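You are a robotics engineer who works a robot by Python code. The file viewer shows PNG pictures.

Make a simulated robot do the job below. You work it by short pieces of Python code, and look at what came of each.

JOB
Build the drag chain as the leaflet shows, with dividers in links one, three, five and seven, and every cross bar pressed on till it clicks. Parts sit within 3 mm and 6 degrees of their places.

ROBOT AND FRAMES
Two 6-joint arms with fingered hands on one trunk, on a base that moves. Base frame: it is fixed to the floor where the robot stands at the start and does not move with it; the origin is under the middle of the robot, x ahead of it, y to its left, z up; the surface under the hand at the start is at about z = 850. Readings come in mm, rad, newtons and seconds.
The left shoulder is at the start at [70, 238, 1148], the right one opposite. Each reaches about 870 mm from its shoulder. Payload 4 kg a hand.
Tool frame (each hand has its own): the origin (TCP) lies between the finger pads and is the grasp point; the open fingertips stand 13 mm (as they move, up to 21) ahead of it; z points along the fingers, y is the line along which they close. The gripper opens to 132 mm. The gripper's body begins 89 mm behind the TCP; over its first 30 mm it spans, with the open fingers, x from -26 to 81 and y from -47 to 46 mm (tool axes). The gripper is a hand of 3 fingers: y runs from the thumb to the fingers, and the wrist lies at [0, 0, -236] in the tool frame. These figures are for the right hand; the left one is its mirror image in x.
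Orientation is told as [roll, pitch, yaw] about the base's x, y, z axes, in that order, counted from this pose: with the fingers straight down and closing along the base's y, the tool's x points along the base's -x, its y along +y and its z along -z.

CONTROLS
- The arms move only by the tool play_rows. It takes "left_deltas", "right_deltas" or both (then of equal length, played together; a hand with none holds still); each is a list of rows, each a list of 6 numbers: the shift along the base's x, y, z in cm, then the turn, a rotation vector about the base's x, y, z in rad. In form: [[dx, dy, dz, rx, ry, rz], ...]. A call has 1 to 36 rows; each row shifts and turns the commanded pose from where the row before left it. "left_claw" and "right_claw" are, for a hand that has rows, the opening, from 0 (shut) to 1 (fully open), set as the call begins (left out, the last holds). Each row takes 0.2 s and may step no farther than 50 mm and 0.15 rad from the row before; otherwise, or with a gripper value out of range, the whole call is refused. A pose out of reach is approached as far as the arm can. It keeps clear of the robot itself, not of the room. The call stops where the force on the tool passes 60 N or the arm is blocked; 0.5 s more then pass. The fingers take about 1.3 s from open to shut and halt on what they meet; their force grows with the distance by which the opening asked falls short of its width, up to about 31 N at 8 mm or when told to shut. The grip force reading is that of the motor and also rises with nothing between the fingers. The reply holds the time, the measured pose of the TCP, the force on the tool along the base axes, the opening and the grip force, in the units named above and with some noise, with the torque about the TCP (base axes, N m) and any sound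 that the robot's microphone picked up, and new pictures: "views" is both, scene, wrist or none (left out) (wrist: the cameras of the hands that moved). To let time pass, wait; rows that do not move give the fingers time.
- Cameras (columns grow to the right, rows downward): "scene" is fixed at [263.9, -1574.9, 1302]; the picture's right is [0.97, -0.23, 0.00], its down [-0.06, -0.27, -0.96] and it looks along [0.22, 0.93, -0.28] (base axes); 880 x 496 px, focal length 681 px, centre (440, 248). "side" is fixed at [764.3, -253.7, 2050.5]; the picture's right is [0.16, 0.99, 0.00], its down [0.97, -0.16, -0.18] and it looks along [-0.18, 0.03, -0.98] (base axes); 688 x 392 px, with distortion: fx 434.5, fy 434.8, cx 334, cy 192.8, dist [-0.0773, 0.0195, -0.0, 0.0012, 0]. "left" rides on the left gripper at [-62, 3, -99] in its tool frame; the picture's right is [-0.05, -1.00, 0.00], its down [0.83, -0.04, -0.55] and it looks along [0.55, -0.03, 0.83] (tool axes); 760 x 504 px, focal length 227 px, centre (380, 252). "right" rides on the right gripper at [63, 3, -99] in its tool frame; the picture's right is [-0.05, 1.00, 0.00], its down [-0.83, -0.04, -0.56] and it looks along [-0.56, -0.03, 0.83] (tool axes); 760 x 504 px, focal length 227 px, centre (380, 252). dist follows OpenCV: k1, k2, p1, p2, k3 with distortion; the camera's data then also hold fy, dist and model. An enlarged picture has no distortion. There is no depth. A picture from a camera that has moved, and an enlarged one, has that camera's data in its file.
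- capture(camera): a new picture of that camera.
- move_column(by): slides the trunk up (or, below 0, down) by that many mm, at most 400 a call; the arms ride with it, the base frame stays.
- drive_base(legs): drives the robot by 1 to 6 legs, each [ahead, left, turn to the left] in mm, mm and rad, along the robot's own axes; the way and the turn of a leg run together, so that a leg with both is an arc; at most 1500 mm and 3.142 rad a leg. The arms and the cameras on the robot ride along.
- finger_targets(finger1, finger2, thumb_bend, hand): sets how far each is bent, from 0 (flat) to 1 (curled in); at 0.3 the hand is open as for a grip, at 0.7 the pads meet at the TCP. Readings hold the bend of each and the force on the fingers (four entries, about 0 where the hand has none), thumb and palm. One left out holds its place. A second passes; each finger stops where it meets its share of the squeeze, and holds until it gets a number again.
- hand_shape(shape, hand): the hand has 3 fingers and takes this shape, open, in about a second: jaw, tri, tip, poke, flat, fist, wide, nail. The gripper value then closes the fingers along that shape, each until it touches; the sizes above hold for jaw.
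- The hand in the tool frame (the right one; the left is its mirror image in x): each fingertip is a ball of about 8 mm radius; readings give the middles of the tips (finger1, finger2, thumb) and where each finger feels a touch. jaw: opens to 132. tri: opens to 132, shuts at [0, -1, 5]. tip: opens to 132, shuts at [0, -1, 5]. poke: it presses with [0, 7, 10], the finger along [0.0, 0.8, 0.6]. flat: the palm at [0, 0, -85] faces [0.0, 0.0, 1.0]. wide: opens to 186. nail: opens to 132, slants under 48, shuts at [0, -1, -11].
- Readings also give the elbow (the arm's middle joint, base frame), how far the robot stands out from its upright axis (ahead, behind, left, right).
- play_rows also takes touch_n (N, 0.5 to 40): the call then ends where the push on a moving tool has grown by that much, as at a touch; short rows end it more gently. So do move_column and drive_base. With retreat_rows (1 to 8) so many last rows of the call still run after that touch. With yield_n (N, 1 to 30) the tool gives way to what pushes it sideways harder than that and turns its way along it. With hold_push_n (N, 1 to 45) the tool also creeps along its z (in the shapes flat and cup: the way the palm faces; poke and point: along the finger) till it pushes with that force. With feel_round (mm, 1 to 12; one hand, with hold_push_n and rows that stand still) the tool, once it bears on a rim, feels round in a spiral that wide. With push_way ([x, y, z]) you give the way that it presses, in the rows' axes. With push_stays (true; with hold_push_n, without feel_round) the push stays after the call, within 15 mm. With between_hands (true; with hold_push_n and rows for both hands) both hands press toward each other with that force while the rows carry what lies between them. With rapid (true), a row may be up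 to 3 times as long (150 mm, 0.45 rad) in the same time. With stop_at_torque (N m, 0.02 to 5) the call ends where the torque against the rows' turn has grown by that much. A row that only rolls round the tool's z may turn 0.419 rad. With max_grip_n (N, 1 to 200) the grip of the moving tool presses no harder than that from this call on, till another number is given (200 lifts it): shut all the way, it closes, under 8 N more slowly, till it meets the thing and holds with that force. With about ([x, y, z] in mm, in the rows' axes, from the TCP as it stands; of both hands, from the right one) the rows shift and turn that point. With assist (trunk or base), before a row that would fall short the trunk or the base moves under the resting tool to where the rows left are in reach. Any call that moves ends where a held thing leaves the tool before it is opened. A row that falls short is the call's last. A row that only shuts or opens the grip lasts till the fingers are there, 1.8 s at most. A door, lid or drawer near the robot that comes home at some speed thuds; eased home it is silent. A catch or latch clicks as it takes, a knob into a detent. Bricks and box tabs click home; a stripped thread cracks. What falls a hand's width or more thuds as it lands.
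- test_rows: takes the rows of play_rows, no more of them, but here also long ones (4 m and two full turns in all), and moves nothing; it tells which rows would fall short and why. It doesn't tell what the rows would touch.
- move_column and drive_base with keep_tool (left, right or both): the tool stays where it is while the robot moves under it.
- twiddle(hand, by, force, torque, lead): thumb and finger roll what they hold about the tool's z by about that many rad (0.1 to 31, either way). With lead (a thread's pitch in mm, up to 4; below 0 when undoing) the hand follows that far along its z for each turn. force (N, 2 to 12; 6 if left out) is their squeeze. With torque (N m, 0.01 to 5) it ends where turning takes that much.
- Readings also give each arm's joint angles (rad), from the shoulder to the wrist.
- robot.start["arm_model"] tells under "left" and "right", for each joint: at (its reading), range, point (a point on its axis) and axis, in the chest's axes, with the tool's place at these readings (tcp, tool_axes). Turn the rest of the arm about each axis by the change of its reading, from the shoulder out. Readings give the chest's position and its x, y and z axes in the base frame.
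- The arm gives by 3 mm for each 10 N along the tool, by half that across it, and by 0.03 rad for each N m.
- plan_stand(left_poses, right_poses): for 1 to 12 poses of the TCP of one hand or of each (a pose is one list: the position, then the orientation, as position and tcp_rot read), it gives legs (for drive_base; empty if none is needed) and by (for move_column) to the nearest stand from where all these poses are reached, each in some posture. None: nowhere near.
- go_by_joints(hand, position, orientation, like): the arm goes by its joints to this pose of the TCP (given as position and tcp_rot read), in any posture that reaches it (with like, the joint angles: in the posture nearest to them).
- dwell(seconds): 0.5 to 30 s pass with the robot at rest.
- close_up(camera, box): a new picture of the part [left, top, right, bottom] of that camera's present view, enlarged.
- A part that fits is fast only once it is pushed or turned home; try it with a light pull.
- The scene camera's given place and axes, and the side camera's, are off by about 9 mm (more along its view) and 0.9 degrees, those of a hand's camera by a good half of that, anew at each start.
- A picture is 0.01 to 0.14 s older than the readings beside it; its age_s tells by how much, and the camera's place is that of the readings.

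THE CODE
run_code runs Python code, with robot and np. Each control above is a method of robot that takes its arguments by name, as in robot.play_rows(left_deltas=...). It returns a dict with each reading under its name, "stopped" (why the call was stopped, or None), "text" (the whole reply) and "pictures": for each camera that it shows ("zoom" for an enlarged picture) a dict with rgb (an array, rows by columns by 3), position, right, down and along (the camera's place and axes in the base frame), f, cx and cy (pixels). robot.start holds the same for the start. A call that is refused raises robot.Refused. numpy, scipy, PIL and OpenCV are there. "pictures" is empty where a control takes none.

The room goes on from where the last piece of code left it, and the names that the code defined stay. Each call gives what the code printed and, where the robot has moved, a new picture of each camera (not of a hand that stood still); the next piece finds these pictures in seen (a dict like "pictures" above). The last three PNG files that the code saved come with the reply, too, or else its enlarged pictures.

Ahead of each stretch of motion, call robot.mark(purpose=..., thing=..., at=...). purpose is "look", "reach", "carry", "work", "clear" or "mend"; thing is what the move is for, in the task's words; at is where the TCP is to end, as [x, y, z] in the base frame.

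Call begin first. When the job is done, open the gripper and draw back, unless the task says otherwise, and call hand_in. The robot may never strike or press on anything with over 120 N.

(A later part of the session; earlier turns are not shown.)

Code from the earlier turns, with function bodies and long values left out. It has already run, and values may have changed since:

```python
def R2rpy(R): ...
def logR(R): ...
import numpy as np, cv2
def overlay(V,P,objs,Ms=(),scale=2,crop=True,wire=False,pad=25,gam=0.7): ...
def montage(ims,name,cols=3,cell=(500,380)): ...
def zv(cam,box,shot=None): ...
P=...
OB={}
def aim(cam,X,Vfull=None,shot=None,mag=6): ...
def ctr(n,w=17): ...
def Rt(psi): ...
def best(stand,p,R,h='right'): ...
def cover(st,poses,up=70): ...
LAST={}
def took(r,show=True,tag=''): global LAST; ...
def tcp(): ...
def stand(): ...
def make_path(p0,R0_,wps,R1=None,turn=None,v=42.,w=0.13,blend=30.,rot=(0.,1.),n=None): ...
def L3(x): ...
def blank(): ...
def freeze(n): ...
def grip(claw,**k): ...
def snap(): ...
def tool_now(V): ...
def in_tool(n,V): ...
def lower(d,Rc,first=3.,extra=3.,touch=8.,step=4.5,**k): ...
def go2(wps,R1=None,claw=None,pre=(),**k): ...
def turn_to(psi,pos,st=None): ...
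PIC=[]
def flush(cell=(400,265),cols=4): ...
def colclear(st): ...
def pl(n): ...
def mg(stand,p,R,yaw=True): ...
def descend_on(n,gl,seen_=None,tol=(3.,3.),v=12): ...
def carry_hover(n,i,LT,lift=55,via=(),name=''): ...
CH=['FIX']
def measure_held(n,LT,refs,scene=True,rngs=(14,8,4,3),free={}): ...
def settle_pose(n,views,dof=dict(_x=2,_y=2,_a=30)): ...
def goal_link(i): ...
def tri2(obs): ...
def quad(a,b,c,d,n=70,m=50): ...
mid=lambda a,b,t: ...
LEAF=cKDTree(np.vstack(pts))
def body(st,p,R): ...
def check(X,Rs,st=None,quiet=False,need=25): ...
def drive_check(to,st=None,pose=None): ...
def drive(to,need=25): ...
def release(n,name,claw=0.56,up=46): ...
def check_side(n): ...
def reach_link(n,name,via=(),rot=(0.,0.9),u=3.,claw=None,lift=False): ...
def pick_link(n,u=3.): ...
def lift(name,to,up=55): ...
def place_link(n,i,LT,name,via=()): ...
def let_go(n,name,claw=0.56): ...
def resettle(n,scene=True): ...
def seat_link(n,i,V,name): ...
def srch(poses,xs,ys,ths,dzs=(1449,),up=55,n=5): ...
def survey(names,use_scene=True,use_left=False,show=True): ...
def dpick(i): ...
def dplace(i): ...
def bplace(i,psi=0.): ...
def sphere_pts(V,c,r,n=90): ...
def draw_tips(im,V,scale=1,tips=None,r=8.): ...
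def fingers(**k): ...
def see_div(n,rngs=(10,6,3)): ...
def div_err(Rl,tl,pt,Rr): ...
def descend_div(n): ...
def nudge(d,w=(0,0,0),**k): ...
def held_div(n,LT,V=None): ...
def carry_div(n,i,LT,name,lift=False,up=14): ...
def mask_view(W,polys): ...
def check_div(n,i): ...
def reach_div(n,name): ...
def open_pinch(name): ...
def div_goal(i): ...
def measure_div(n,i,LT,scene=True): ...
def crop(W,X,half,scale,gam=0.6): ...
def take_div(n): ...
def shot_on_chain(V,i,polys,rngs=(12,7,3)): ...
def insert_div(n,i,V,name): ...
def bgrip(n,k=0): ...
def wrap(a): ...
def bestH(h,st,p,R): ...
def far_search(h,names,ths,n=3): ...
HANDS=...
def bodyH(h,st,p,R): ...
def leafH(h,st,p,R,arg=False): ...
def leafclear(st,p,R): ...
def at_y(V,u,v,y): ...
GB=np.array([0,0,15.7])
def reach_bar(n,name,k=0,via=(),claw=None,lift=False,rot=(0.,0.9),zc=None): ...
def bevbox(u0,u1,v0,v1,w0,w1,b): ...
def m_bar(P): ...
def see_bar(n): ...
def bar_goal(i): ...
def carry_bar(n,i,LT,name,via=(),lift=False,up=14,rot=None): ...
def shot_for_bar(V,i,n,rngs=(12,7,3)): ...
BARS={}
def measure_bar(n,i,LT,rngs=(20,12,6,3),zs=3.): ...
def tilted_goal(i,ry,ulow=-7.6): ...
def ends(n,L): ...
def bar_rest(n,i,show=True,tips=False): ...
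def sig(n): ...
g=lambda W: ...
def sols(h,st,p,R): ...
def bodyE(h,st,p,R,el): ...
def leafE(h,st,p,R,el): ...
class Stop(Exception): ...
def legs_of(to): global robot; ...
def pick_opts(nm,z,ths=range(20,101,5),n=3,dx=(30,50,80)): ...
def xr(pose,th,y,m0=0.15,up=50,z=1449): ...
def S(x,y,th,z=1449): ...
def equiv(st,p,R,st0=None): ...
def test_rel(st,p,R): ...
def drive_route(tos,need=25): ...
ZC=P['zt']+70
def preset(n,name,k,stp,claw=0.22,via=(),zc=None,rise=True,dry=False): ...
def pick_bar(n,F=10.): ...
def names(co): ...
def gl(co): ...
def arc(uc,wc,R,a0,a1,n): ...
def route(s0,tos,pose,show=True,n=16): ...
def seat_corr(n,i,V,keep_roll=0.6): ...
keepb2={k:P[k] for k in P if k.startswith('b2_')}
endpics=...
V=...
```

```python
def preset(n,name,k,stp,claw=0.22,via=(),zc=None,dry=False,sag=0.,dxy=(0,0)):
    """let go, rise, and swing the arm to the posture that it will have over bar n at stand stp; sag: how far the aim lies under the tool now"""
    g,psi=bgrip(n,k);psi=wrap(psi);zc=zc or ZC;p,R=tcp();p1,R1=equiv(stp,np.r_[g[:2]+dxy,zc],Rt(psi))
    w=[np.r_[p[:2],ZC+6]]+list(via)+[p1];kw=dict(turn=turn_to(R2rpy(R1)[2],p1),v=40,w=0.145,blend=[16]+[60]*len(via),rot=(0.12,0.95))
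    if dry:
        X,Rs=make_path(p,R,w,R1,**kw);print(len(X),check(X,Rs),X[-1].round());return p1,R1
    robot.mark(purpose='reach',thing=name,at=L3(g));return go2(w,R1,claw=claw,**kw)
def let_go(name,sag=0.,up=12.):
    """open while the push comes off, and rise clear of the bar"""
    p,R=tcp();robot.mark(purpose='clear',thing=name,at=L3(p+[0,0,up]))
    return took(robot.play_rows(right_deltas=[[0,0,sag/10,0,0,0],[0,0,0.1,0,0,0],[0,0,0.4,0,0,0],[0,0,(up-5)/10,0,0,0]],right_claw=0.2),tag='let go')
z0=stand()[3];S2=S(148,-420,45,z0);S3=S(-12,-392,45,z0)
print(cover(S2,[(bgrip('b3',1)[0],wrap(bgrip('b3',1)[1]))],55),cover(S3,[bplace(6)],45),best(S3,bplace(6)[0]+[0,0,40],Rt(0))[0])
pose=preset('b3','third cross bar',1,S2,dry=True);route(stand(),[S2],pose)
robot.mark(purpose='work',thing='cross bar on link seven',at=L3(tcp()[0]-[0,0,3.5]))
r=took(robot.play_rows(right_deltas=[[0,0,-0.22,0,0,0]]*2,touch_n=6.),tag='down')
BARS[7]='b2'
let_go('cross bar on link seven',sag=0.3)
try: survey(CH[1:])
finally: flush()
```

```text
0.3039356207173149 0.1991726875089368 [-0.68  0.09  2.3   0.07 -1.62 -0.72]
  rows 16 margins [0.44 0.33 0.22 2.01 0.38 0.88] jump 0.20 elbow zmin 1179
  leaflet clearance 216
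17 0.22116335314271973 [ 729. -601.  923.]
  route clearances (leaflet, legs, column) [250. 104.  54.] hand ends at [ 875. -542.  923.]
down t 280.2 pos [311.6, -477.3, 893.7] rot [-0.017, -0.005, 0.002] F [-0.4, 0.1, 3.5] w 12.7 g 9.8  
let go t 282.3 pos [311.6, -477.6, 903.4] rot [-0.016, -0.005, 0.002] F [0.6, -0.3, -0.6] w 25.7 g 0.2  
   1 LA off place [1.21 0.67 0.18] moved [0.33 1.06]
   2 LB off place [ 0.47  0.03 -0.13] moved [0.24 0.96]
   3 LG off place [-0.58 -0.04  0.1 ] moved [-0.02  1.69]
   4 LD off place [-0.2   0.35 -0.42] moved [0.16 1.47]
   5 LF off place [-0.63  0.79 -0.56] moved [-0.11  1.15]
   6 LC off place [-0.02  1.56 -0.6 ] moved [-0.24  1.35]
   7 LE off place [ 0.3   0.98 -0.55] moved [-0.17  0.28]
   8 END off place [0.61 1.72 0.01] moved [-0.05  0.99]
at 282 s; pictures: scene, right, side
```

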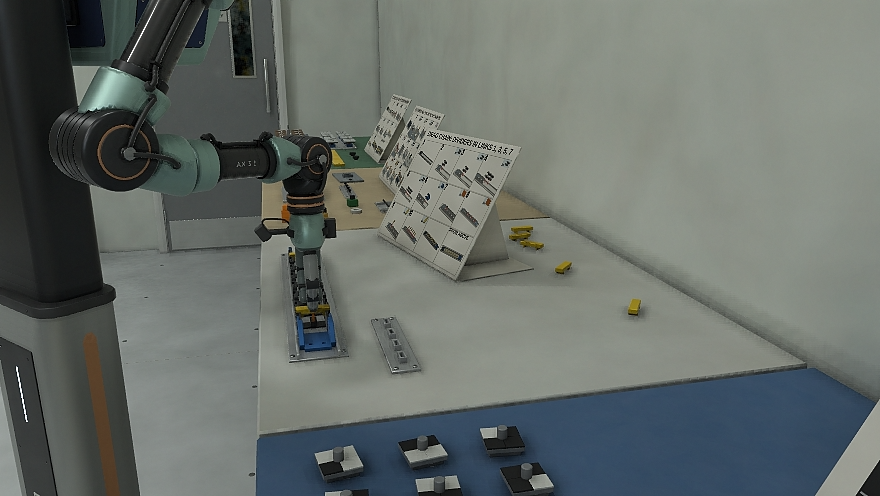

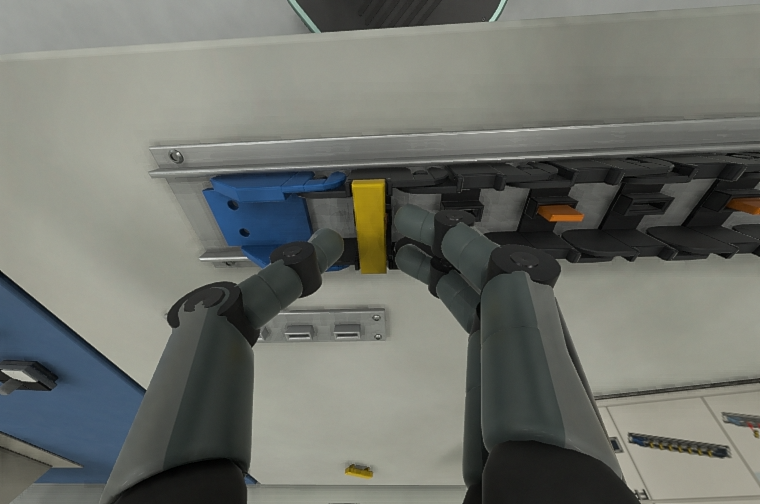

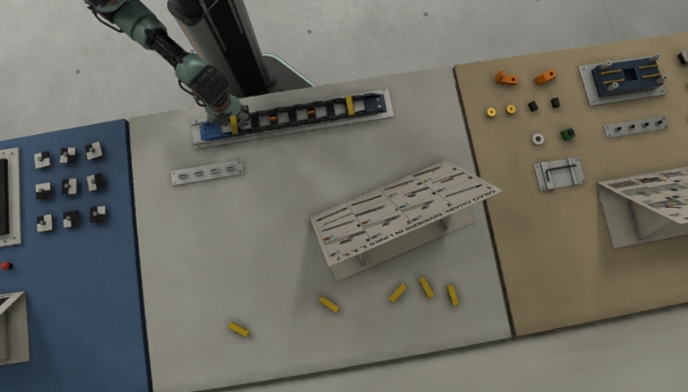

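```python
def pick_bar(n,F=10.):
    V,W,Rl,tl=see_bar(n);pt,Rr=tool_now(V);pt[2]=(pt[2]+tcp()[0][2])/2
    psi=np.arctan2(Rl[1,0],Rl[0,0])-np.pi/2;cur=R2rpy(Rr)[2];psi+=np.pi*np.round((cur-psi)/np.pi)
    d=tl+Rl@GB-pt-[0,0,0.8];print('  shift',d);assert np.linalg.norm(d[:2])<22 and -70<d[2]<-20
    w=logR(Rt(psi)@Rr.T);first=-d[2]-20;m=max(2,int(np.ceil(np.hypot(first,np.linalg.norm(d[:2]))/9)))
    rows=[list(np.r_[d[:2]/10,-first/10,w]/m)]*m+[[0,0,-0.5,0,0,0]]*4
    X,Rs=[tcp()[0]+d*t for t in(0,.5,1)],[Rt(psi)]*3;assert min(leafclear(stand(),x,R_) for x,R_ in zip(X,Rs))>18
    r=took(robot.play_rows(right_deltas=[[float(x) for x in r] for r in rows],touch_n=4.),tag='lower');assert not r['stopped']
    V,W,Rl,tl=see_bar(n);pt,Rr=tool_now(V);e=Rr.T@(tl+Rl@GB-pt);print('  grip point in tool',e,'tcp z over table',tcp()[0][2]-P['zt'])
    if abs(e[0])>2.2 or abs(e[1])>2.8 or abs(e[2])>1.6:
        assert abs(e).max()<5;nudge(Rr@e);V,W,Rl,tl=see_bar(n);pt,Rr=tool_now(V);e=Rr.T@(tl+Rl@GB-pt);print('  grip point in tool',e)
    r=grip(0.,max_grip_n=F);print('  ',r['right_fingertips'],r['right_finger forces']);assert 8<r['right_grip_width']<19
    freeze(n);Rb=np.array([[0,1,0],[1,0,0],[0,0,-1.]]);return Rb,np.array([e[0],1.5,GB[2]+e[2]])
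try:
    preset('b3','third cross bar',1,S2)
    drive_route([S2])
    LT=pick_bar('b3')
    V=snap();PIC.append((255*(zv('right',[320,170,440,330],V.shot).rgb/255.)**0.7).astype(np.uint8))
    Wc=aim('scene',ctr('b3',5));PIC.append(overlay(Wc,P,[OB['b3']],scale=3,pad=30))
    survey(CH[1:])
finally: flush(cell=(500,400),cols=4)
```

```text
go(m0.23) t 286.4 pos [727.6, -599.8, 921.7] rot [-0.006, -0.007, 0.875] F [-0.6, 0.6, 1.2] w 28.4 g 0.1  
  route clearances (leaflet, legs, column) [247. 104.  54.] hand ends at [ 871. -540.  922.]
drive t 288.4 pos [873.5, -543.9, 922.4] rot [-0.006, 0.001, 0.936] F [-0.1, -1.0, 0.8] w 28.4 g 0.1  
  stand [144.2, -420.9, 0.78]
  fit b3/ri 163/163 0.10
  seen b3 moved [-1.15 -0.32  0.06  4.38]
  shift [  0.93   0.83 -53.74]
lower t 290.9 pos [873.0, -544.0, 868.3] rot [-0.002, 0.002, 0.949] F [0.3, 0.7, 0.0] w 28.4 g 0.0  
  fit b3/ri 175/175 0.11
  seen b3 moved [-0.73 -0.96  0.47  7.48]
  grip point in tool [-2.63 -0.99  0.33] tcp z over table 15.596788883973886
trim t 291.5 pos [875.8, -542.5, 869.2] rot [-0.004, 0.0, 0.949] F [-0.3, -0.1, 0.5] w 28.4 g 0.0  
  fit b3/ri 180/180 0.11
  seen b3 moved [-1.19 -0.94  0.04  4.95]
  grip point in tool [0.47 0.16 0.12]
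grip t 292.7 pos [875.6, -542.8, 868.7] rot [-0.004, 0.0, 0.949] F [0.3, 0.7, 0.1] w 11.7 g 10.0  
   [[11.5, 13.3, 4.6], [-12.0, 13.4, 4.9], [-0.7, -14.6, 3.7]] [3.6, 4.7, 0.1, 0.1, 8.2, 0.1]
   1 LA off place [ 1.08  0.35 -0.03] moved [-0.13 -0.32]
   2 LB off place [ 0.33 -0.18 -0.22] moved [-0.13 -0.21]
   3 LG off place [-0.66 -0.16 -0.22] moved [-0.08 -0.12]
   4 LD off place [-0.3   0.15 -0.32] moved [-0.1 -0.2]
   5 LF off place [-0.64  0.68 -0.63] moved [-0.02 -0.1 ]
   6 LC off place [-0.07  1.47 -0.78] moved [-0.05 -0.09]
   7 LE off place [ 0.3   1.21 -0.52] moved [0.01 0.23]
   8 END off place [ 0.66  1.7  -0.02] moved [ 0.04 -0.03]
at 293 s; pictures: scene, right, left, side, a.png
```

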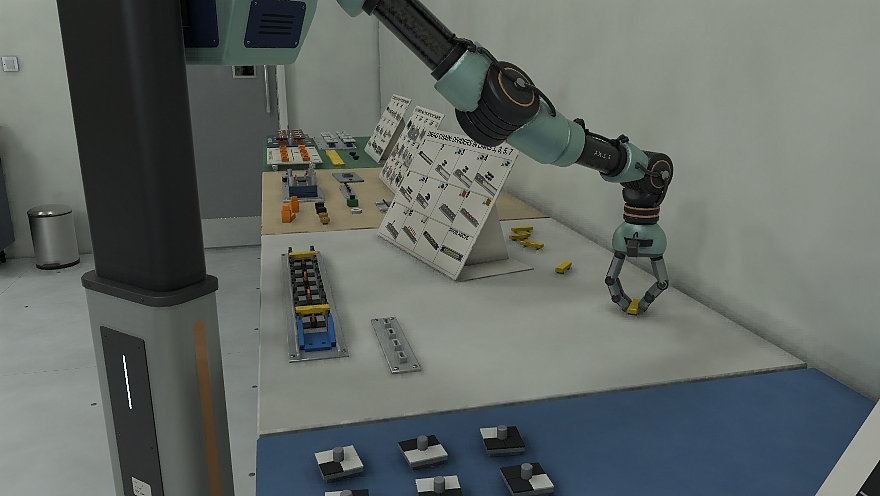

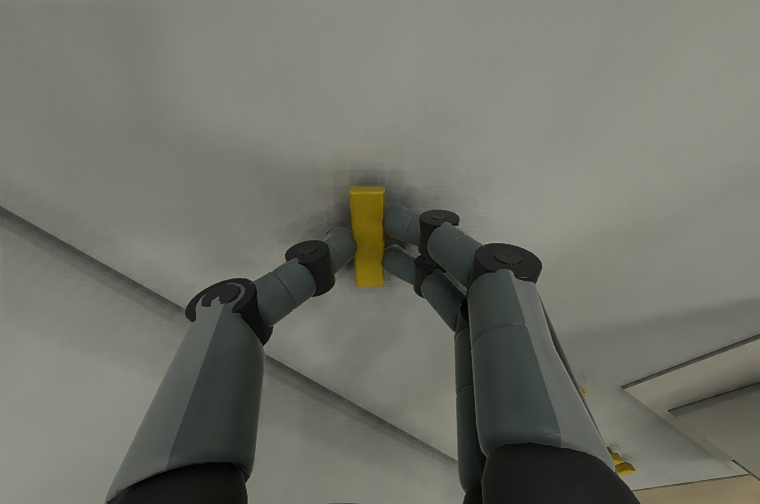

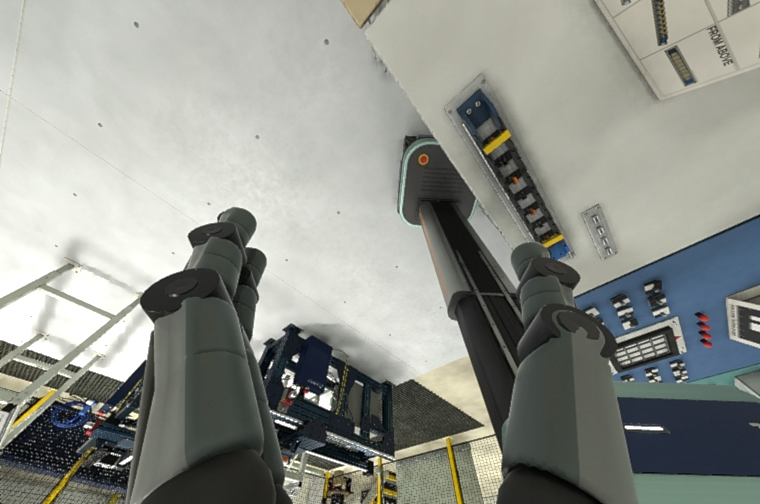

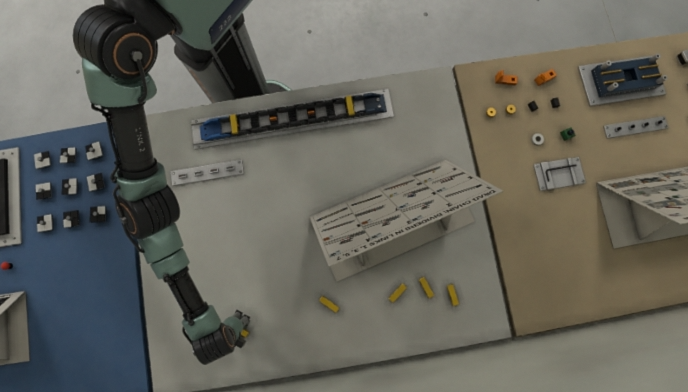

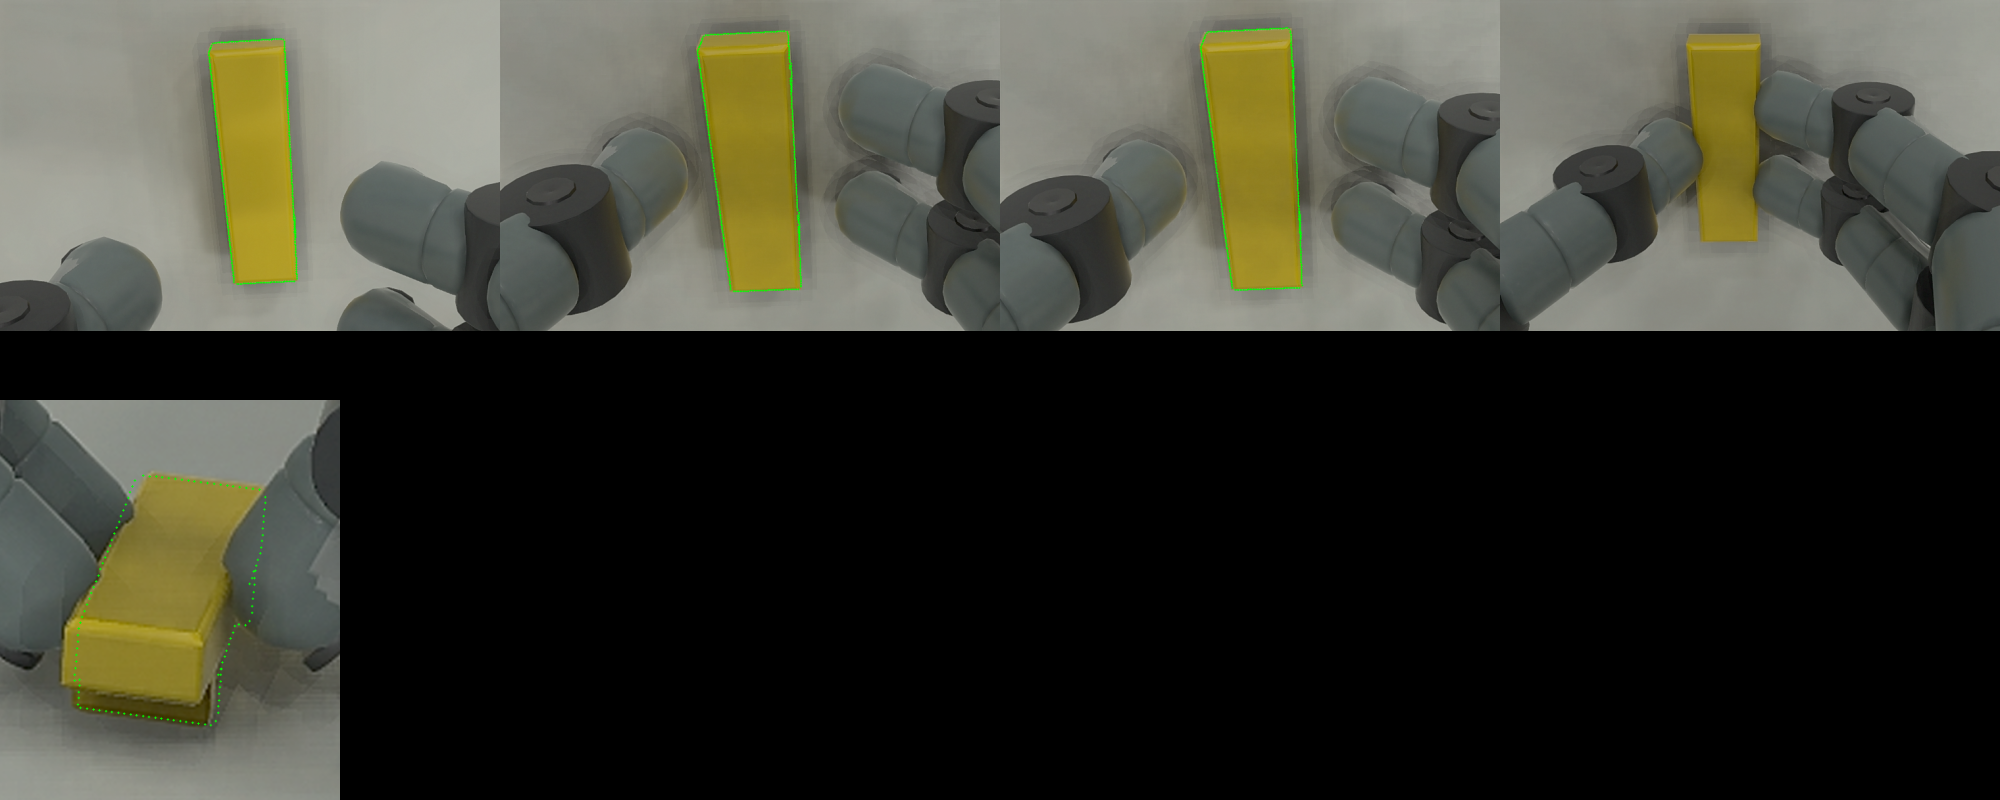

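```python
LT=(LT[0],LT[1]*[1,0,1]+[0,np.mean([LAST['right_fingertips'][0][1],LAST['right_fingertips'][1][1]])/2+LAST['right_fingertips'][2][1]/2+0.6,0]);print(LT)
try:
    lift('cross bar for link six',bplace(6)[0],up=ZC-tcp()[0][2]+1)
    drive_route([S3])
    carry_bar('b3',6,LT,'cross bar for link six')
    V=measure_bar('b3',6,LT)
finally: flush(cell=(700,500),cols=2)
```

```text
(array([[ 0.,  1.,  0.],
       [ 1.,  0.,  0.],
       [ 0.,  0., -1.]]), array([ 0.47, -0.02, 15.82]))
go(m0.61) t 293.9 pos [875.9, -542.6, 924.5] rot [-0.004, 0.0, 0.949] F [0.1, 0.9, 0.5] w 12.3 g 10.3  
  route clearances (leaflet, legs, column) [171. 104.  54.] hand ends at [ 716. -512.  924.]
drive t 295.9 pos [713.7, -512.9, 925.5] rot [-0.008, 0.0, 0.955] F [-0.8, 0.0, 0.0] w 12.3 g 10.4  
  stand [-12.6, -399.1, 0.789]
go(m0.26) t 300.1 pos [315.7, -419.7, 903.7] rot [0.001, 0.001, -0.022] F [0.3, -0.2, 0.2] w 12.3 g 9.7  
  fit LD 79/89 0.10 LF 55/131 0.09 LC 34/101 0.06 LE 31/61 0.03 END 49/63 0.04 shot [ 0.56  0.07 -0.45  0.25 -0.24 -1.09] link moved [0.27 0.  ]
  fit right 122/267 0.07 scene 97/169 0.12
b3 x 315.27 y -420.37 z 35.61 yaw 86.15 rx -0.23 ry -1.46
  seat face off goal [ 3.45  0.22 12.76] in tool [-0.24  0.32 15.67]
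at 300 s; pictures: scene, right, left, side, a.png
```

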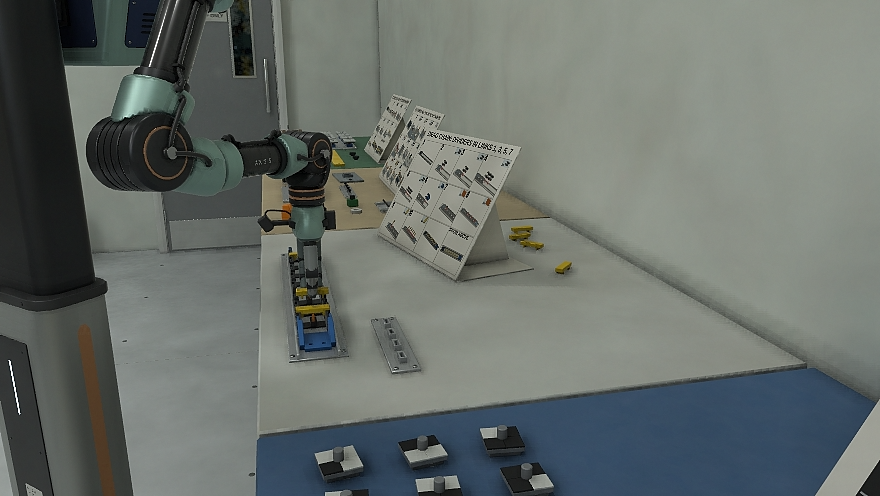

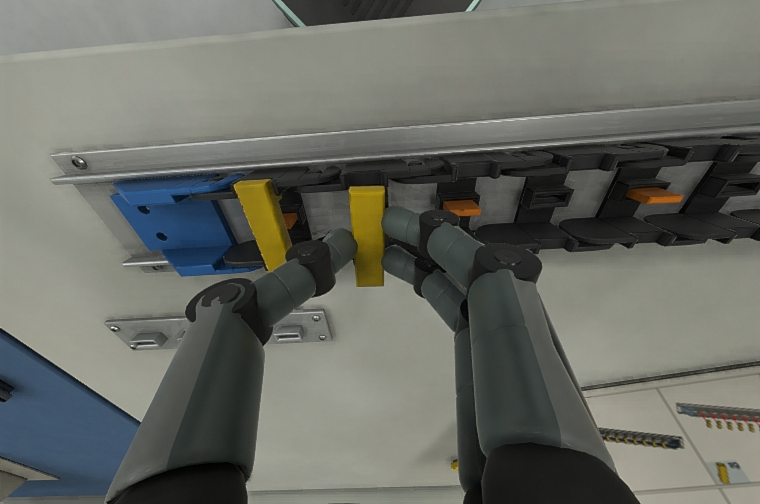

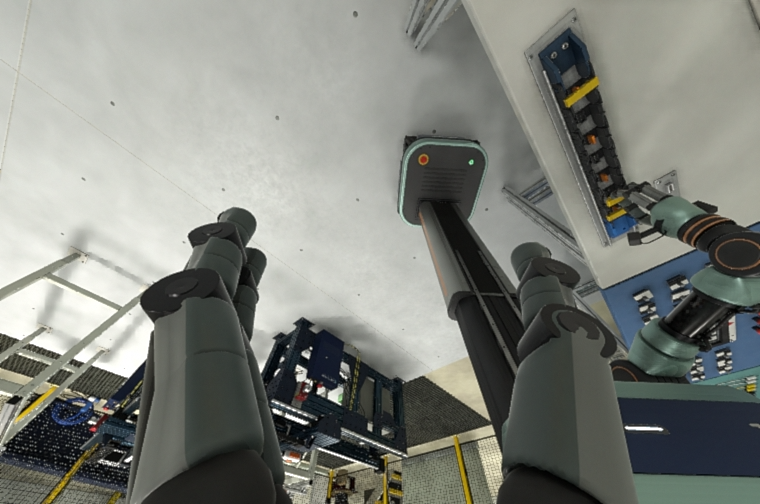

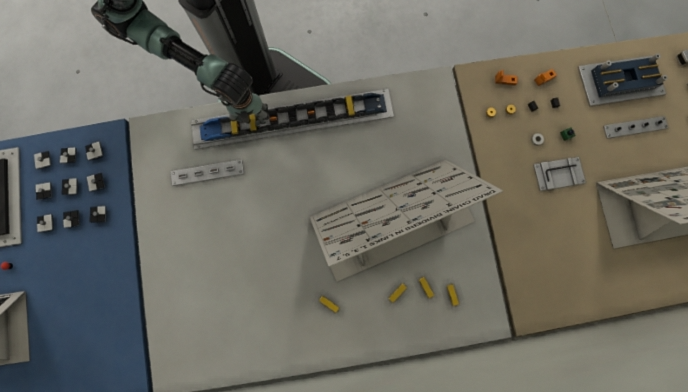

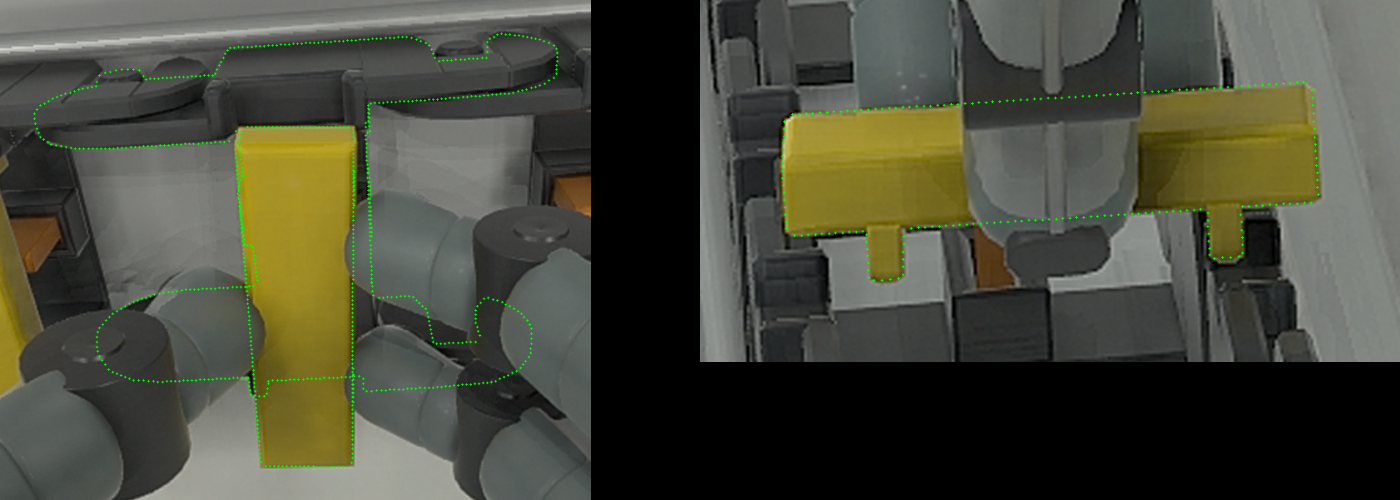

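```python
def seat(n,i,V,name):
    d,Rc=seat_corr(n,i,V);LT=in_tool(n,V);print('  corr',d,logR(Rc))
    if np.linalg.norm(d[:2])>2.0 or abs(logR(Rc)[2])>0.04:
        dz=min(0,d[2]+11.5);w=logR(Rc)
        took(robot.play_rows(right_deltas=[[float(x) for x in np.r_[d[:2]/20,dz/20,w/2]]]*2),tag='line up')
        V=measure_bar(n,i,LT,rngs=(12,6,3));d,Rc=seat_corr(n,i,V);LT=in_tool(n,V);print('  corr',d,logR(Rc));assert np.linalg.norm(d[:2])<2.2
    r=lower(d,Rc,first=1.,extra=1.5,touch=7.,step=3.);heard=[r.get('heard')]
    V=measure_bar(n,i,LT,rngs=(12,6,3));d,Rc=seat_corr(n,i,V);LT=in_tool(n,V)
    if d[2]<-2.5: print('NOT DOWN',d);return V,False
    robot.mark(purpose='work',thing=name,at=L3(tcp()[0]+[0,0,d[2]]))
    r=took(robot.play_rows(right_deltas=[[0,0,-0.12,0,0,0]]*3,touch_n=12.),tag='press');heard.append(r.get('heard'));print(r['right_fingertips'],r['right_finger forces'],heard)
    V=measure_bar(n,i,LT,rngs=(8,5,3));ok=any(h and 'snap' in h for h in heard)
    if ok: BARS[i]=n
    return V,ok
try: V,ok=seat('b3',6,V,'cross bar on link six');print(ok)
finally: flush(cell=(480,360),cols=4)
```

```text
corr [ -3.4   -0.27 -12.76] [0.   0.   0.05]
line up t 301.0 pos [309.5, -420.2, 903.3] rot [0.003, 0.0, 0.035] F [-0.5, -0.3, -0.3] w 12.1 g 9.9  
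  fit LD 65/79 0.07 LF 45/125 0.09 LC 28/117 0.08 LE 30/64 0.07 END 52/65 0.04 shot [-0.86  0.77 -1.34  0.69 -0.3  -2.12] link moved [-0.03 -0.01]
  fit right 117/262 0.05 scene 97/170 0.08
b3 x 311.22 y -421.11 z 35.62 yaw 89.97 rx 1.15 ry -1.89
  seat face off goal [-0.93 -0.41 12.78] in tool [ 0.04  0.23 15.65]
  corr [  0.73   0.41 -12.79] [ 0.   -0.02 -0.01]
lower t 302.7 pos [313.1, -418.9, 889.1] rot [0.008, -0.017, 0.022] F [0.7, -0.3, 4.3] w 12.1 g 9.9  {'heard': 'snap'}
  fit LD 64/78 0.12 LF 45/130 0.10 LC 32/118 0.06 LE 22/61 0.04 END 46/64 0.07 shot [-1.23  1.16  0.37  0.35  0.24 -0.1 ] link moved [0.4  0.16]
  fit right 122/270 0.11 scene 49/171 0.17
b3 x 312.15 y -420.41 z 23.78 yaw 89.39 rx 0.23 ry -2.28
  seat face off goal [-0.17  0.23  0.94] in tool [-0.04  0.21 14.87]
press t 303.6 pos [311.6, -419.0, 888.8] rot [0.008, -0.02, 0.023] F [0.4, -1.6, 10.2] w 13.1 g 10.4  
[[12.3, 12.6, 4.3], [-11.6, 12.8, 6.1], [-0.7, -14.6, 3.7]] [5.4, 5.6, 0.0, 0.0, 12.2, 0.1] ['snap', None]
  fit LD 57/73 0.07 LF 40/128 0.10 LC 27/120 0.04 LE 20/58 0.04 END 46/62 0.04 shot [-0.8   0.58 -0.14 -0.57 -0.51  0.02] link moved [0.   0.02]
  fit right 118/263 0.10 scene 48/163 0.11
b3 x 312.08 y -420.51 z 23.17 yaw 89.40 rx -0.08 ry -2.23
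  seat face off goal [-0.16  0.1   0.34] in tool [-0.09 -0.16 14.16]
True
at 304 s; pictures: scene, right, side, a.png
```

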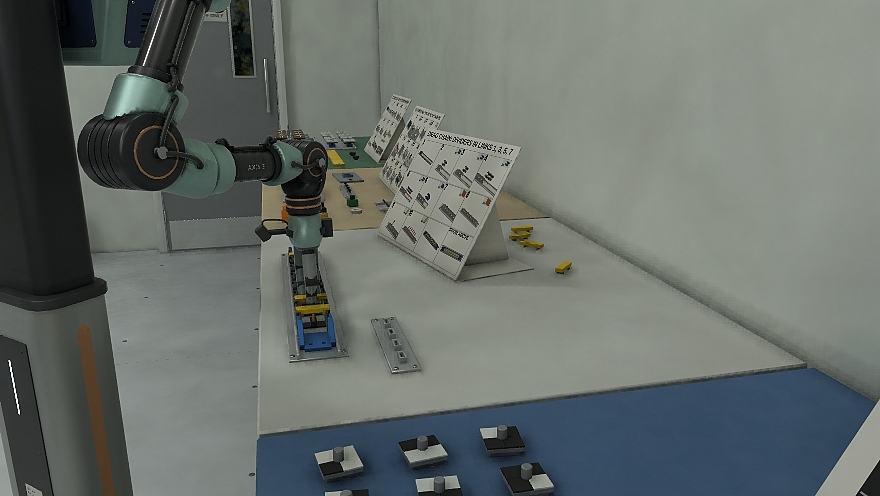

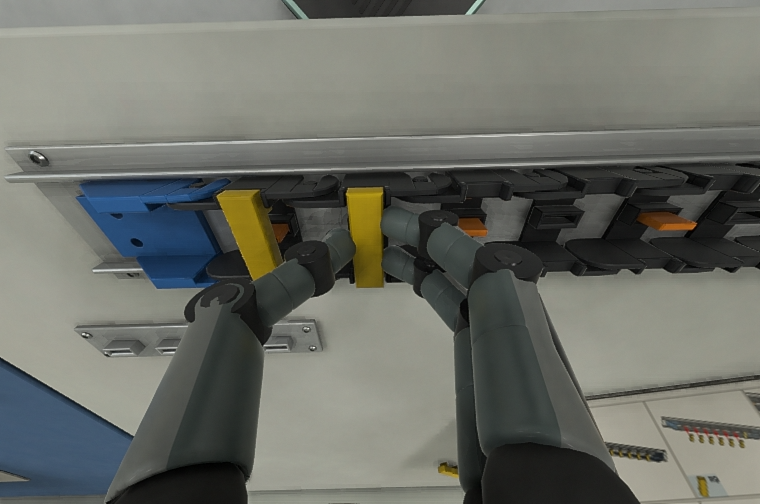

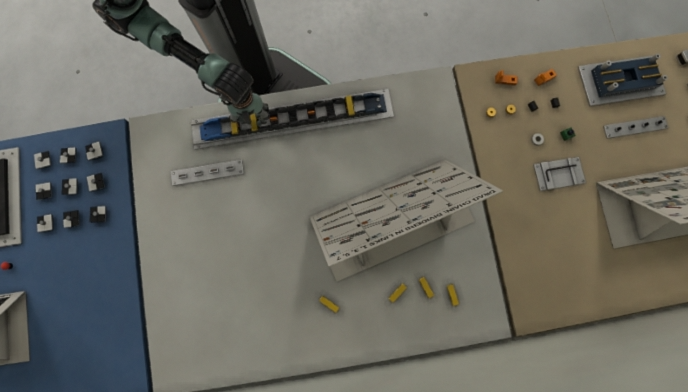

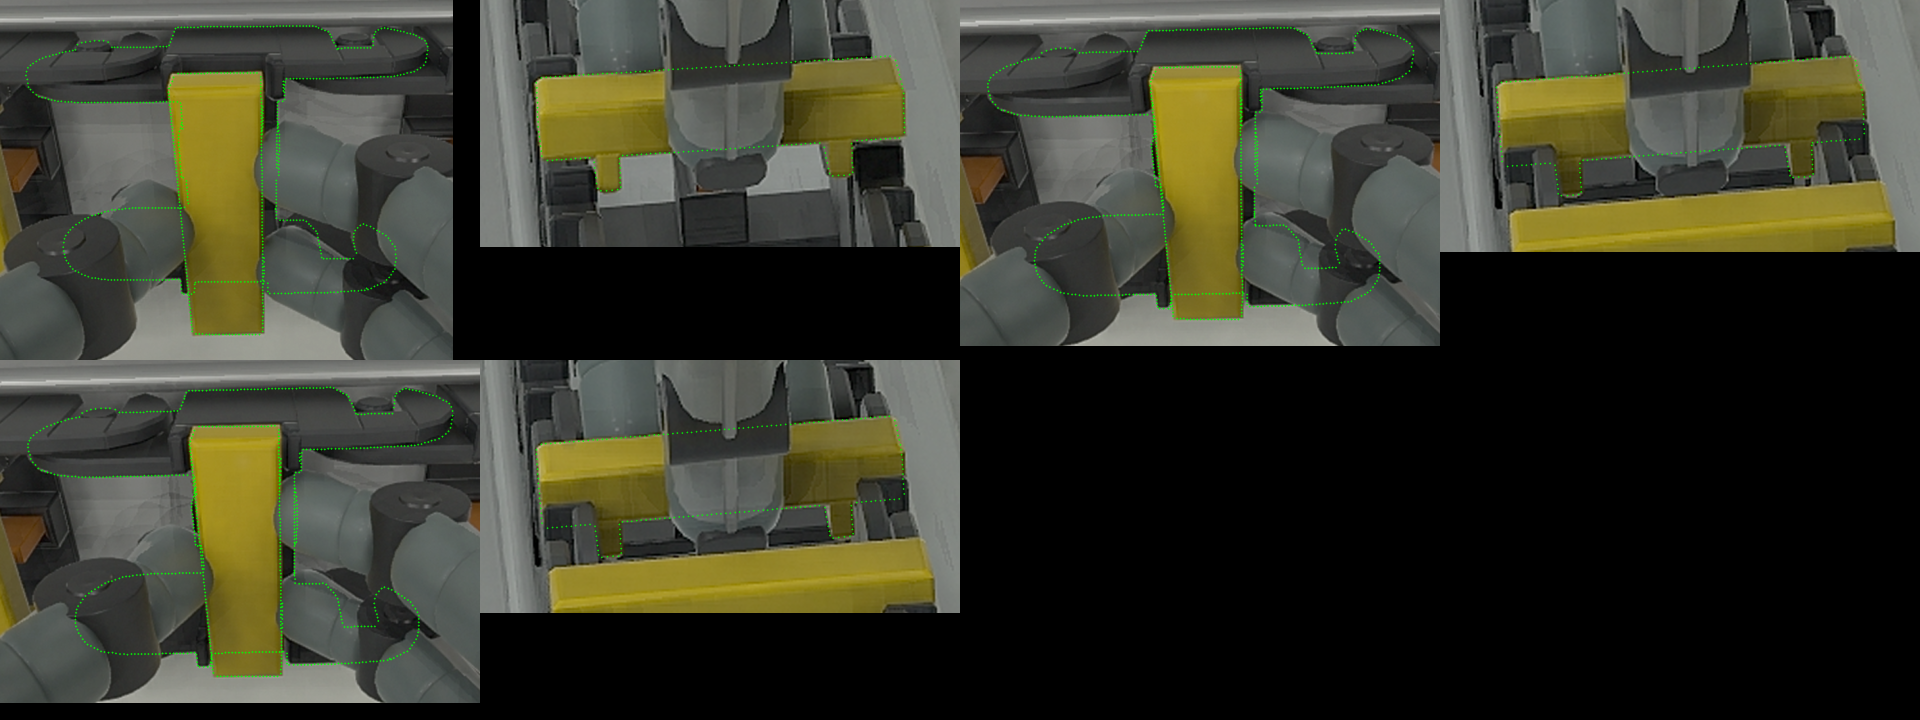

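```python
let_go('cross bar on link six',sag=4.,up=14.)
z0=stand()[3];out=[]
g4,psi4=bgrip('b4',1);psi4=wrap(psi4)
for th in(35,40,45,50):
    for x in(130,145,160):
        for y in(-380,-350,-320,-290,-260):
            s4=S(x,y,th,z0)
            if colclear(s4[:3])<35: continue
            m=cover(s4,[(g4,psi4)],55)
            if m<0.12: continue
            pose=equiv(s4,np.r_[g4[:2],ZC],Rt(psi4));c1=route(stand(),[s4],pose,show=False)[0]
            c0=min(leafclear(s4,g4+[0,0,dz],Rt(psi4)) for dz in(0,25,55))
            s5=S(-12,-335,45,z0);c2=route(s4,[s5],(np.r_[g4[:2],ZC],Rt(psi4)),show=False)[0]
            out.append((round(min(c1[0],c2[0])),round(c0),round(m,2),x,y,th,c1.round().tolist(),c2.round().tolist()))
out.sort(reverse=True);[print(o) for o in out[:14]]
print(leafH('right',S(145,-320,45,z0),g4,Rt(psi4),arg=True),leafH('right',S(145,-320,45,z0),g4+[0,0,55],Rt(psi4),arg=True))
blank()
```

```text
let go t 304.8 pos [312.3, -419.8, 902.9] rot [0.007, -0.016, 0.024] F [1.0, 0.8, 0.1] w 25.9 g 0.1  
(46, 24, np.float64(0.36), 130, -260, 50, [51.0, 152.0, 63.0], [46.0, 152.0, 63.0])
(43, 27, np.float64(0.35), 145, -260, 50, [52.0, 143.0, 48.0], [43.0, 143.0, 48.0])
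(39, 25, np.float64(0.37), 130, -290, 50, [50.0, 175.0, 63.0], [39.0, 175.0, 63.0])
(35, 27, np.float64(0.42), 145, -290, 50, [48.0, 166.0, 48.0], [35.0, 166.0, 48.0])
(25, 27, np.float64(0.31), 130, -320, 50, [46.0, 168.0, 63.0], [25.0, 168.0, 63.0])
(23, 21, np.float64(0.3), 130, -260, 45, [44.0, 138.0, 72.0], [23.0, 138.0, 72.0])
(18, 27, np.float64(0.44), 145, -320, 50, [43.0, 157.0, 48.0], [18.0, 157.0, 48.0])
(17, 23, np.float64(0.43), 145, -260, 45, [41.0, 127.0, 57.0], [17.0, 127.0, 57.0])
(11, 26, np.float64(0.48), 160, -260, 45, [38.0, 117.0, 42.0], [11.0, 117.0, 42.0])
(5, 27, np.float64(0.22), 130, -350, 50, [39.0, 149.0, 63.0], [5.0, 149.0, 63.0])
(-1, 23, np.float64(0.24), 130, -290, 45, [36.0, 159.0, 72.0], [-1.0, 159.0, 72.0])
(-8, 27, np.float64(0.48), 160, -290, 45, [29.0, 139.0, 42.0], [-8.0, 139.0, 42.0])
(-8, 27, np.float64(0.37), 145, -350, 50, [36.0, 137.0, 48.0], [-8.0, 137.0, 48.0])
(-8, 25, np.float64(0.38), 145, -290, 45, [32.0, 148.0, 57.0], [-8.0, 148.0, 57.0])
(np.float64(26.6609865841927), array([ 781., -322., 1131.,   34.])) (np.float64(49.13112457739944), array([ 797., -320., 1168.,   35.]))
at 305 s; pictures: scene, right, side
```

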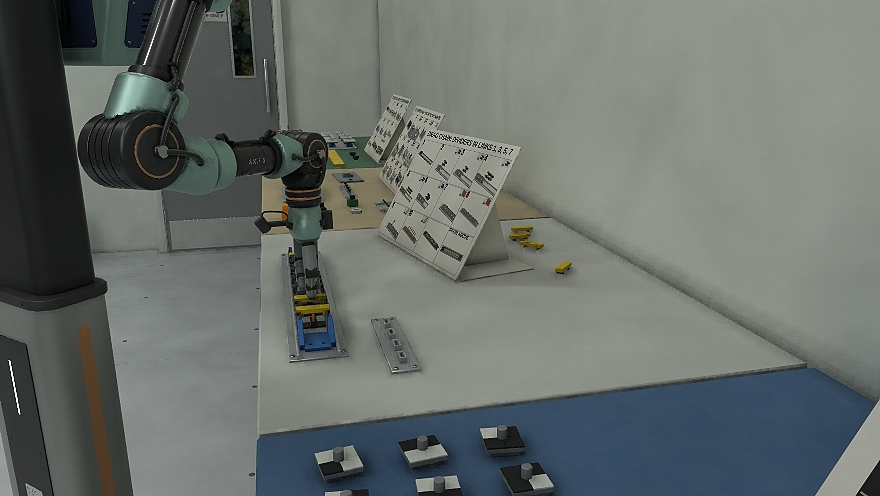

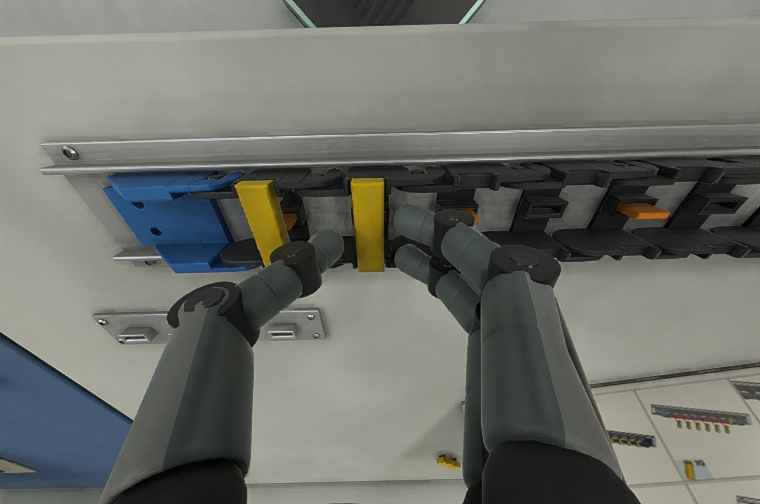

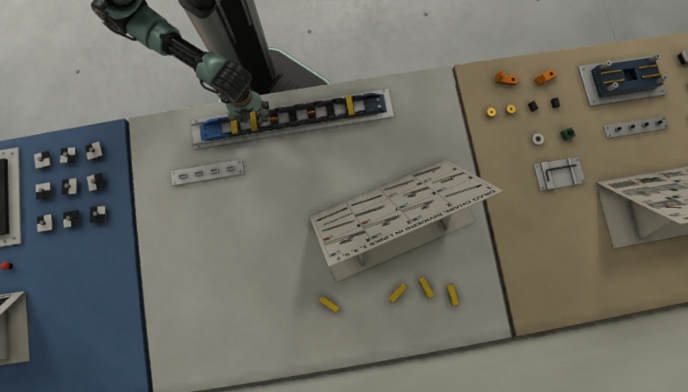

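```python
def armclear(st,p,R):
    B=bodyH('right',st,p,R);c=LEAF.query(B[:,:3])[0]-B[:,3];nh=len(HANDS);return min(c[:7].min(),c[nh:].min()),c[7:nh].min()
out=[]
for th in(50,55,60,65,70):
    for x in(90,105,120,135,150):
        for y in(-400,-360,-320,-280,-240,-200):
            s4=S(x,y,th,z0)
            if colclear(s4[:3])<35: continue
            m=cover(s4,[(g4,psi4)],55)
            if m<0.12: continue
            pose=equiv(s4,np.r_[g4[:2],ZC],Rt(psi4));c1=route(stand(),[s4],pose,show=False)[0]
            c0=np.min([armclear(s4,g4+[0,0,dz],Rt(psi4)) for dz in(0,25,55)],0)
            s5=S(-12,-335,45,z0);c2=route(s4,[s5],(np.r_[g4[:2],ZC],Rt(psi4)),show=False)[0]
            out.append((round(min(c1[0],c2[0],c0[0])),c0.round().tolist(),float(round(m,2)),x,y,th,c1.round().tolist(),c2.round().tolist()))
out.sort(reverse=True);[print(o) for o in out[:16]]
# the leaflet model against fresh pictures
import PIL.Image as I
Lp=LEAF.data
ims=[]
for cam,box in(('scene',[370,110,560,300]),('side',[290,140,520,330])):
    W=zv(cam,box);im=W.rgb.copy()
    try:
        uv=W.proj(P,Lp)
    except Exception as e:
        print([a for a in dir(W) if not a.startswith('_')],e);break
    uv=uv[0] if isinstance(uv,tuple) else uv
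    for u in uv[::2]: cv2.circle(im,(int(u[0]),int(u[1])),1,(255,0,0),-1)
    ims.append(im)
if ims: montage(ims,'a.png',cols=2,cell=(800,600))
else: blank()
```

```text
(38, [38.0, 27.0], 0.12, 120, -400, 70, [61.0, 61.0, 40.0], [61.0, 61.0, 40.0])
(36, [36.0, 27.0], 0.37, 135, -400, 60, [55.0, 76.0, 40.0], [47.0, 76.0, 40.0])
(36, [36.0, 27.0], 0.3, 135, -360, 60, [58.0, 102.0, 40.0], [52.0, 102.0, 40.0])
(36, [36.0, 27.0], 0.27, 120, -400, 65, [59.0, 70.0, 47.0], [58.0, 70.0, 47.0])
(36, [36.0, 27.0], 0.2, 135, -320, 60, [59.0, 135.0, 40.0], [55.0, 135.0, 40.0])
(36, [36.0, 27.0], 0.17, 120, -360, 65, [60.0, 101.0, 47.0], [59.0, 101.0, 47.0])
(34, [34.0, 27.0], 0.15, 105, -400, 70, [61.0, 69.0, 55.0], [61.0, 69.0, 55.0])
(33, [33.0, 27.0], 0.23, 120, -400, 60, [56.0, 89.0, 55.0], [50.0, 89.0, 55.0])
(32, [32.0, 27.0], 0.38, 135, -360, 55, [51.0, 118.0, 49.0], [38.0, 118.0, 49.0])
(32, [32.0, 27.0], 0.31, 120, -360, 60, [57.0, 112.0, 55.0], [55.0, 112.0, 55.0])
(31, [31.0, 27.0], 0.35, 135, -320, 55, [54.0, 147.0, 49.0], [47.0, 147.0, 49.0])
(31, [31.0, 27.0], 0.22, 120, -320, 60, [58.0, 143.0, 55.0], [57.0, 143.0, 55.0])
(31, [31.0, 27.0], 0.19, 105, -360, 65, [58.0, 109.0, 62.0], [58.0, 109.0, 62.0])
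(31, [31.0, 27.0], 0.19, 105, -400, 65, [57.0, 82.0, 62.0], [57.0, 82.0, 62.0])
(30, [30.0, 27.0], 0.26, 135, -280, 55, [56.0, 178.0, 49.0], [52.0, 178.0, 49.0])
(30, [30.0, 27.0], 0.13, 120, -280, 60, [59.0, 176.0, 55.0], [58.0, 178.0, 55.0])
at 305 s; pictures: a.png
```

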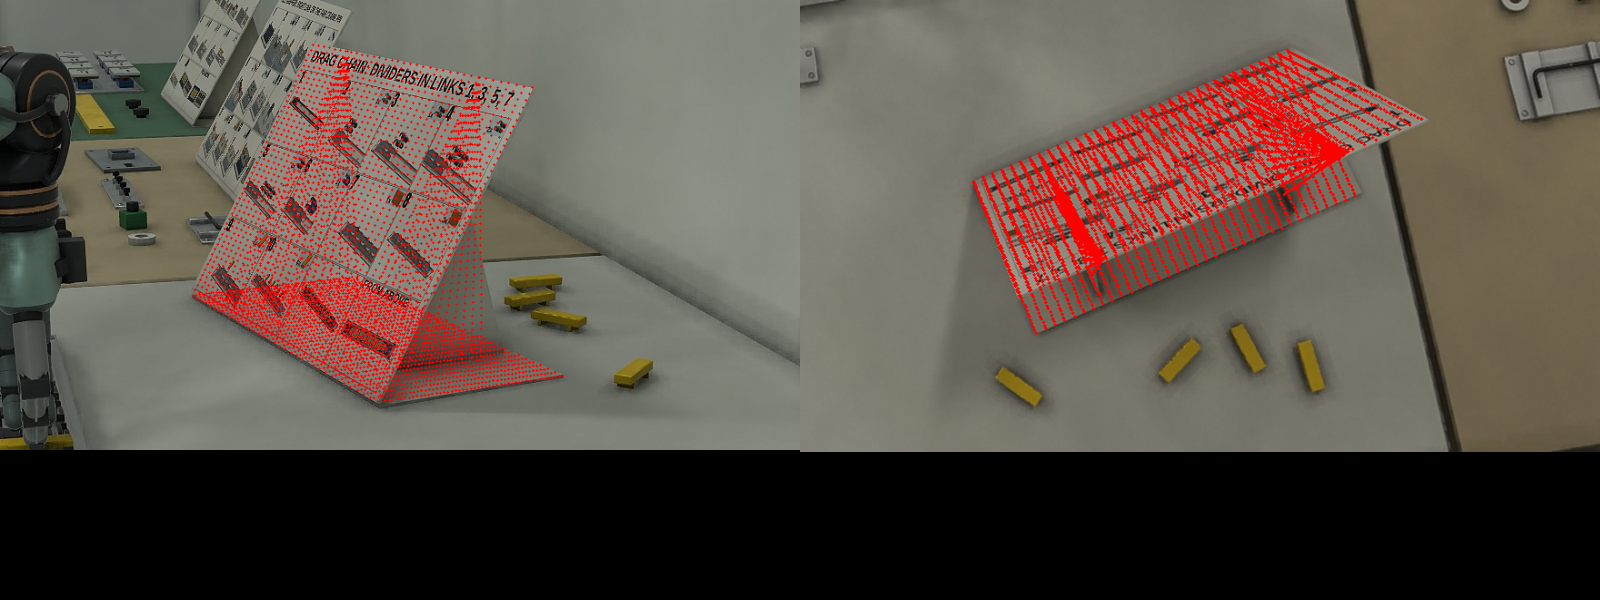

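```python
S4=S(130,-362,60,z0)
pose=preset('b4','fourth cross bar',1,S4,dry=True);route(stand(),[S4],pose)
try:
    preset('b4','fourth cross bar',1,S4)
    drive_route([S4],need=30)
    V,W,Rl,tl=see_bar('b4');pt,Rr=tool_now(V);d=tl+Rl@GB-pt;print(d,armclear(stand(),*tcp()),armclear(stand(),tcp()[0]+d,tcp()[1]))
    def armpics():
        ims=[]
        B=bodyH('right',stand(),*tcp());c=LEAF.query(B[:,:3])[0]-B[:,3];c[7:len(HANDS)]=999;b=B[c.argmin()]
        for cam,hw in(('scene',85),('side',85)):
            W=zv(cam,[0,0,880,496] if cam=='scene' else [0,0,688,392]);u=W.proj(P,b[None,:3]);u=(u[0] if isinstance(u,tuple) else u)[0]
            u=u*([880,496] if cam=='scene' else [688,392])/np.array(W.rgb.shape[1::-1]);W=zv(cam,[int(u[0]-hw),int(max(0,u[1]-hw*.6)),int(u[0]+hw),int(min(390,u[1]+hw*.9))]);ims.append(W.rgb)
        montage(ims,'b.png',cols=2,cell=(750,560))
    armpics()
finally: flush(cell=(500,400),cols=4)
```

```text
rows 14 margins [0.48 0.46 0.24 2.01 0.41 1.35] jump 0.19 elbow zmin 1180
  leaflet clearance 144
15 0.241558464410069 [ 700. -512.  923.]
  route clearances (leaflet, legs, column) [ 58. 104.  45.] hand ends at [ 849. -292.  923.]
go(m0.24) t 308.5 pos [699.5, -509.9, 923.0] rot [-0.006, 0.0, 0.529] F [0.4, 0.3, -0.5] w 28.4 g 0.1  
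  route clearances (leaflet, legs, column) [ 56. 104.  45.] hand ends at [ 848. -292.  923.]
drive t 310.5 pos [847.3, -295.6, 921.6] rot [0.0, 0.004, 0.782] F [-0.3, -0.7, 0.1] w 28.4 g 0.1  
  stand [131.8, -364.2, 1.042]
Traceback (most recent call last):
  File "code83", line 1, in see_bar
    def see_bar(n): return look_at(n,rngs=(16,9,4,3),dof=dict(_x=8,_y=8,_z=0.35,_a=100))
                           ~~~~~~~^^^^^^^^^^^^^^^^^^^^^^^^^^^^^^^^^^^^^^^^^^^^^^^^^^^^^^
  File "code41", line 22, in look_at
    V=snap();W=zbox(V,verts(n),pad=grow);keep={k:P.get(k) for k in [n+d for d in dof]}
                      ~~~~~^^^
  File "code36", line 13, in verts
    def verts(n): return flat(OB[n].prisms(P))
                              ~~~~~~~~~~~~^^^
  File "code82", line 10, in m_bar
    for g in(1,-1): o.append(box(-P['blu'],P['blu'],g*P['bl0'],g*P['bl1'],P['bz'],P['bl']+1))
                             ~~~^^^^^^^^^^^^^^^^^^^^^^^^^^^^^^^^^^^^^^^^^^^^^^^^^^^^^^^^^^^^
TypeError: 'list' object is not callable
at 311 s; pictures: scene, right, left, side
```

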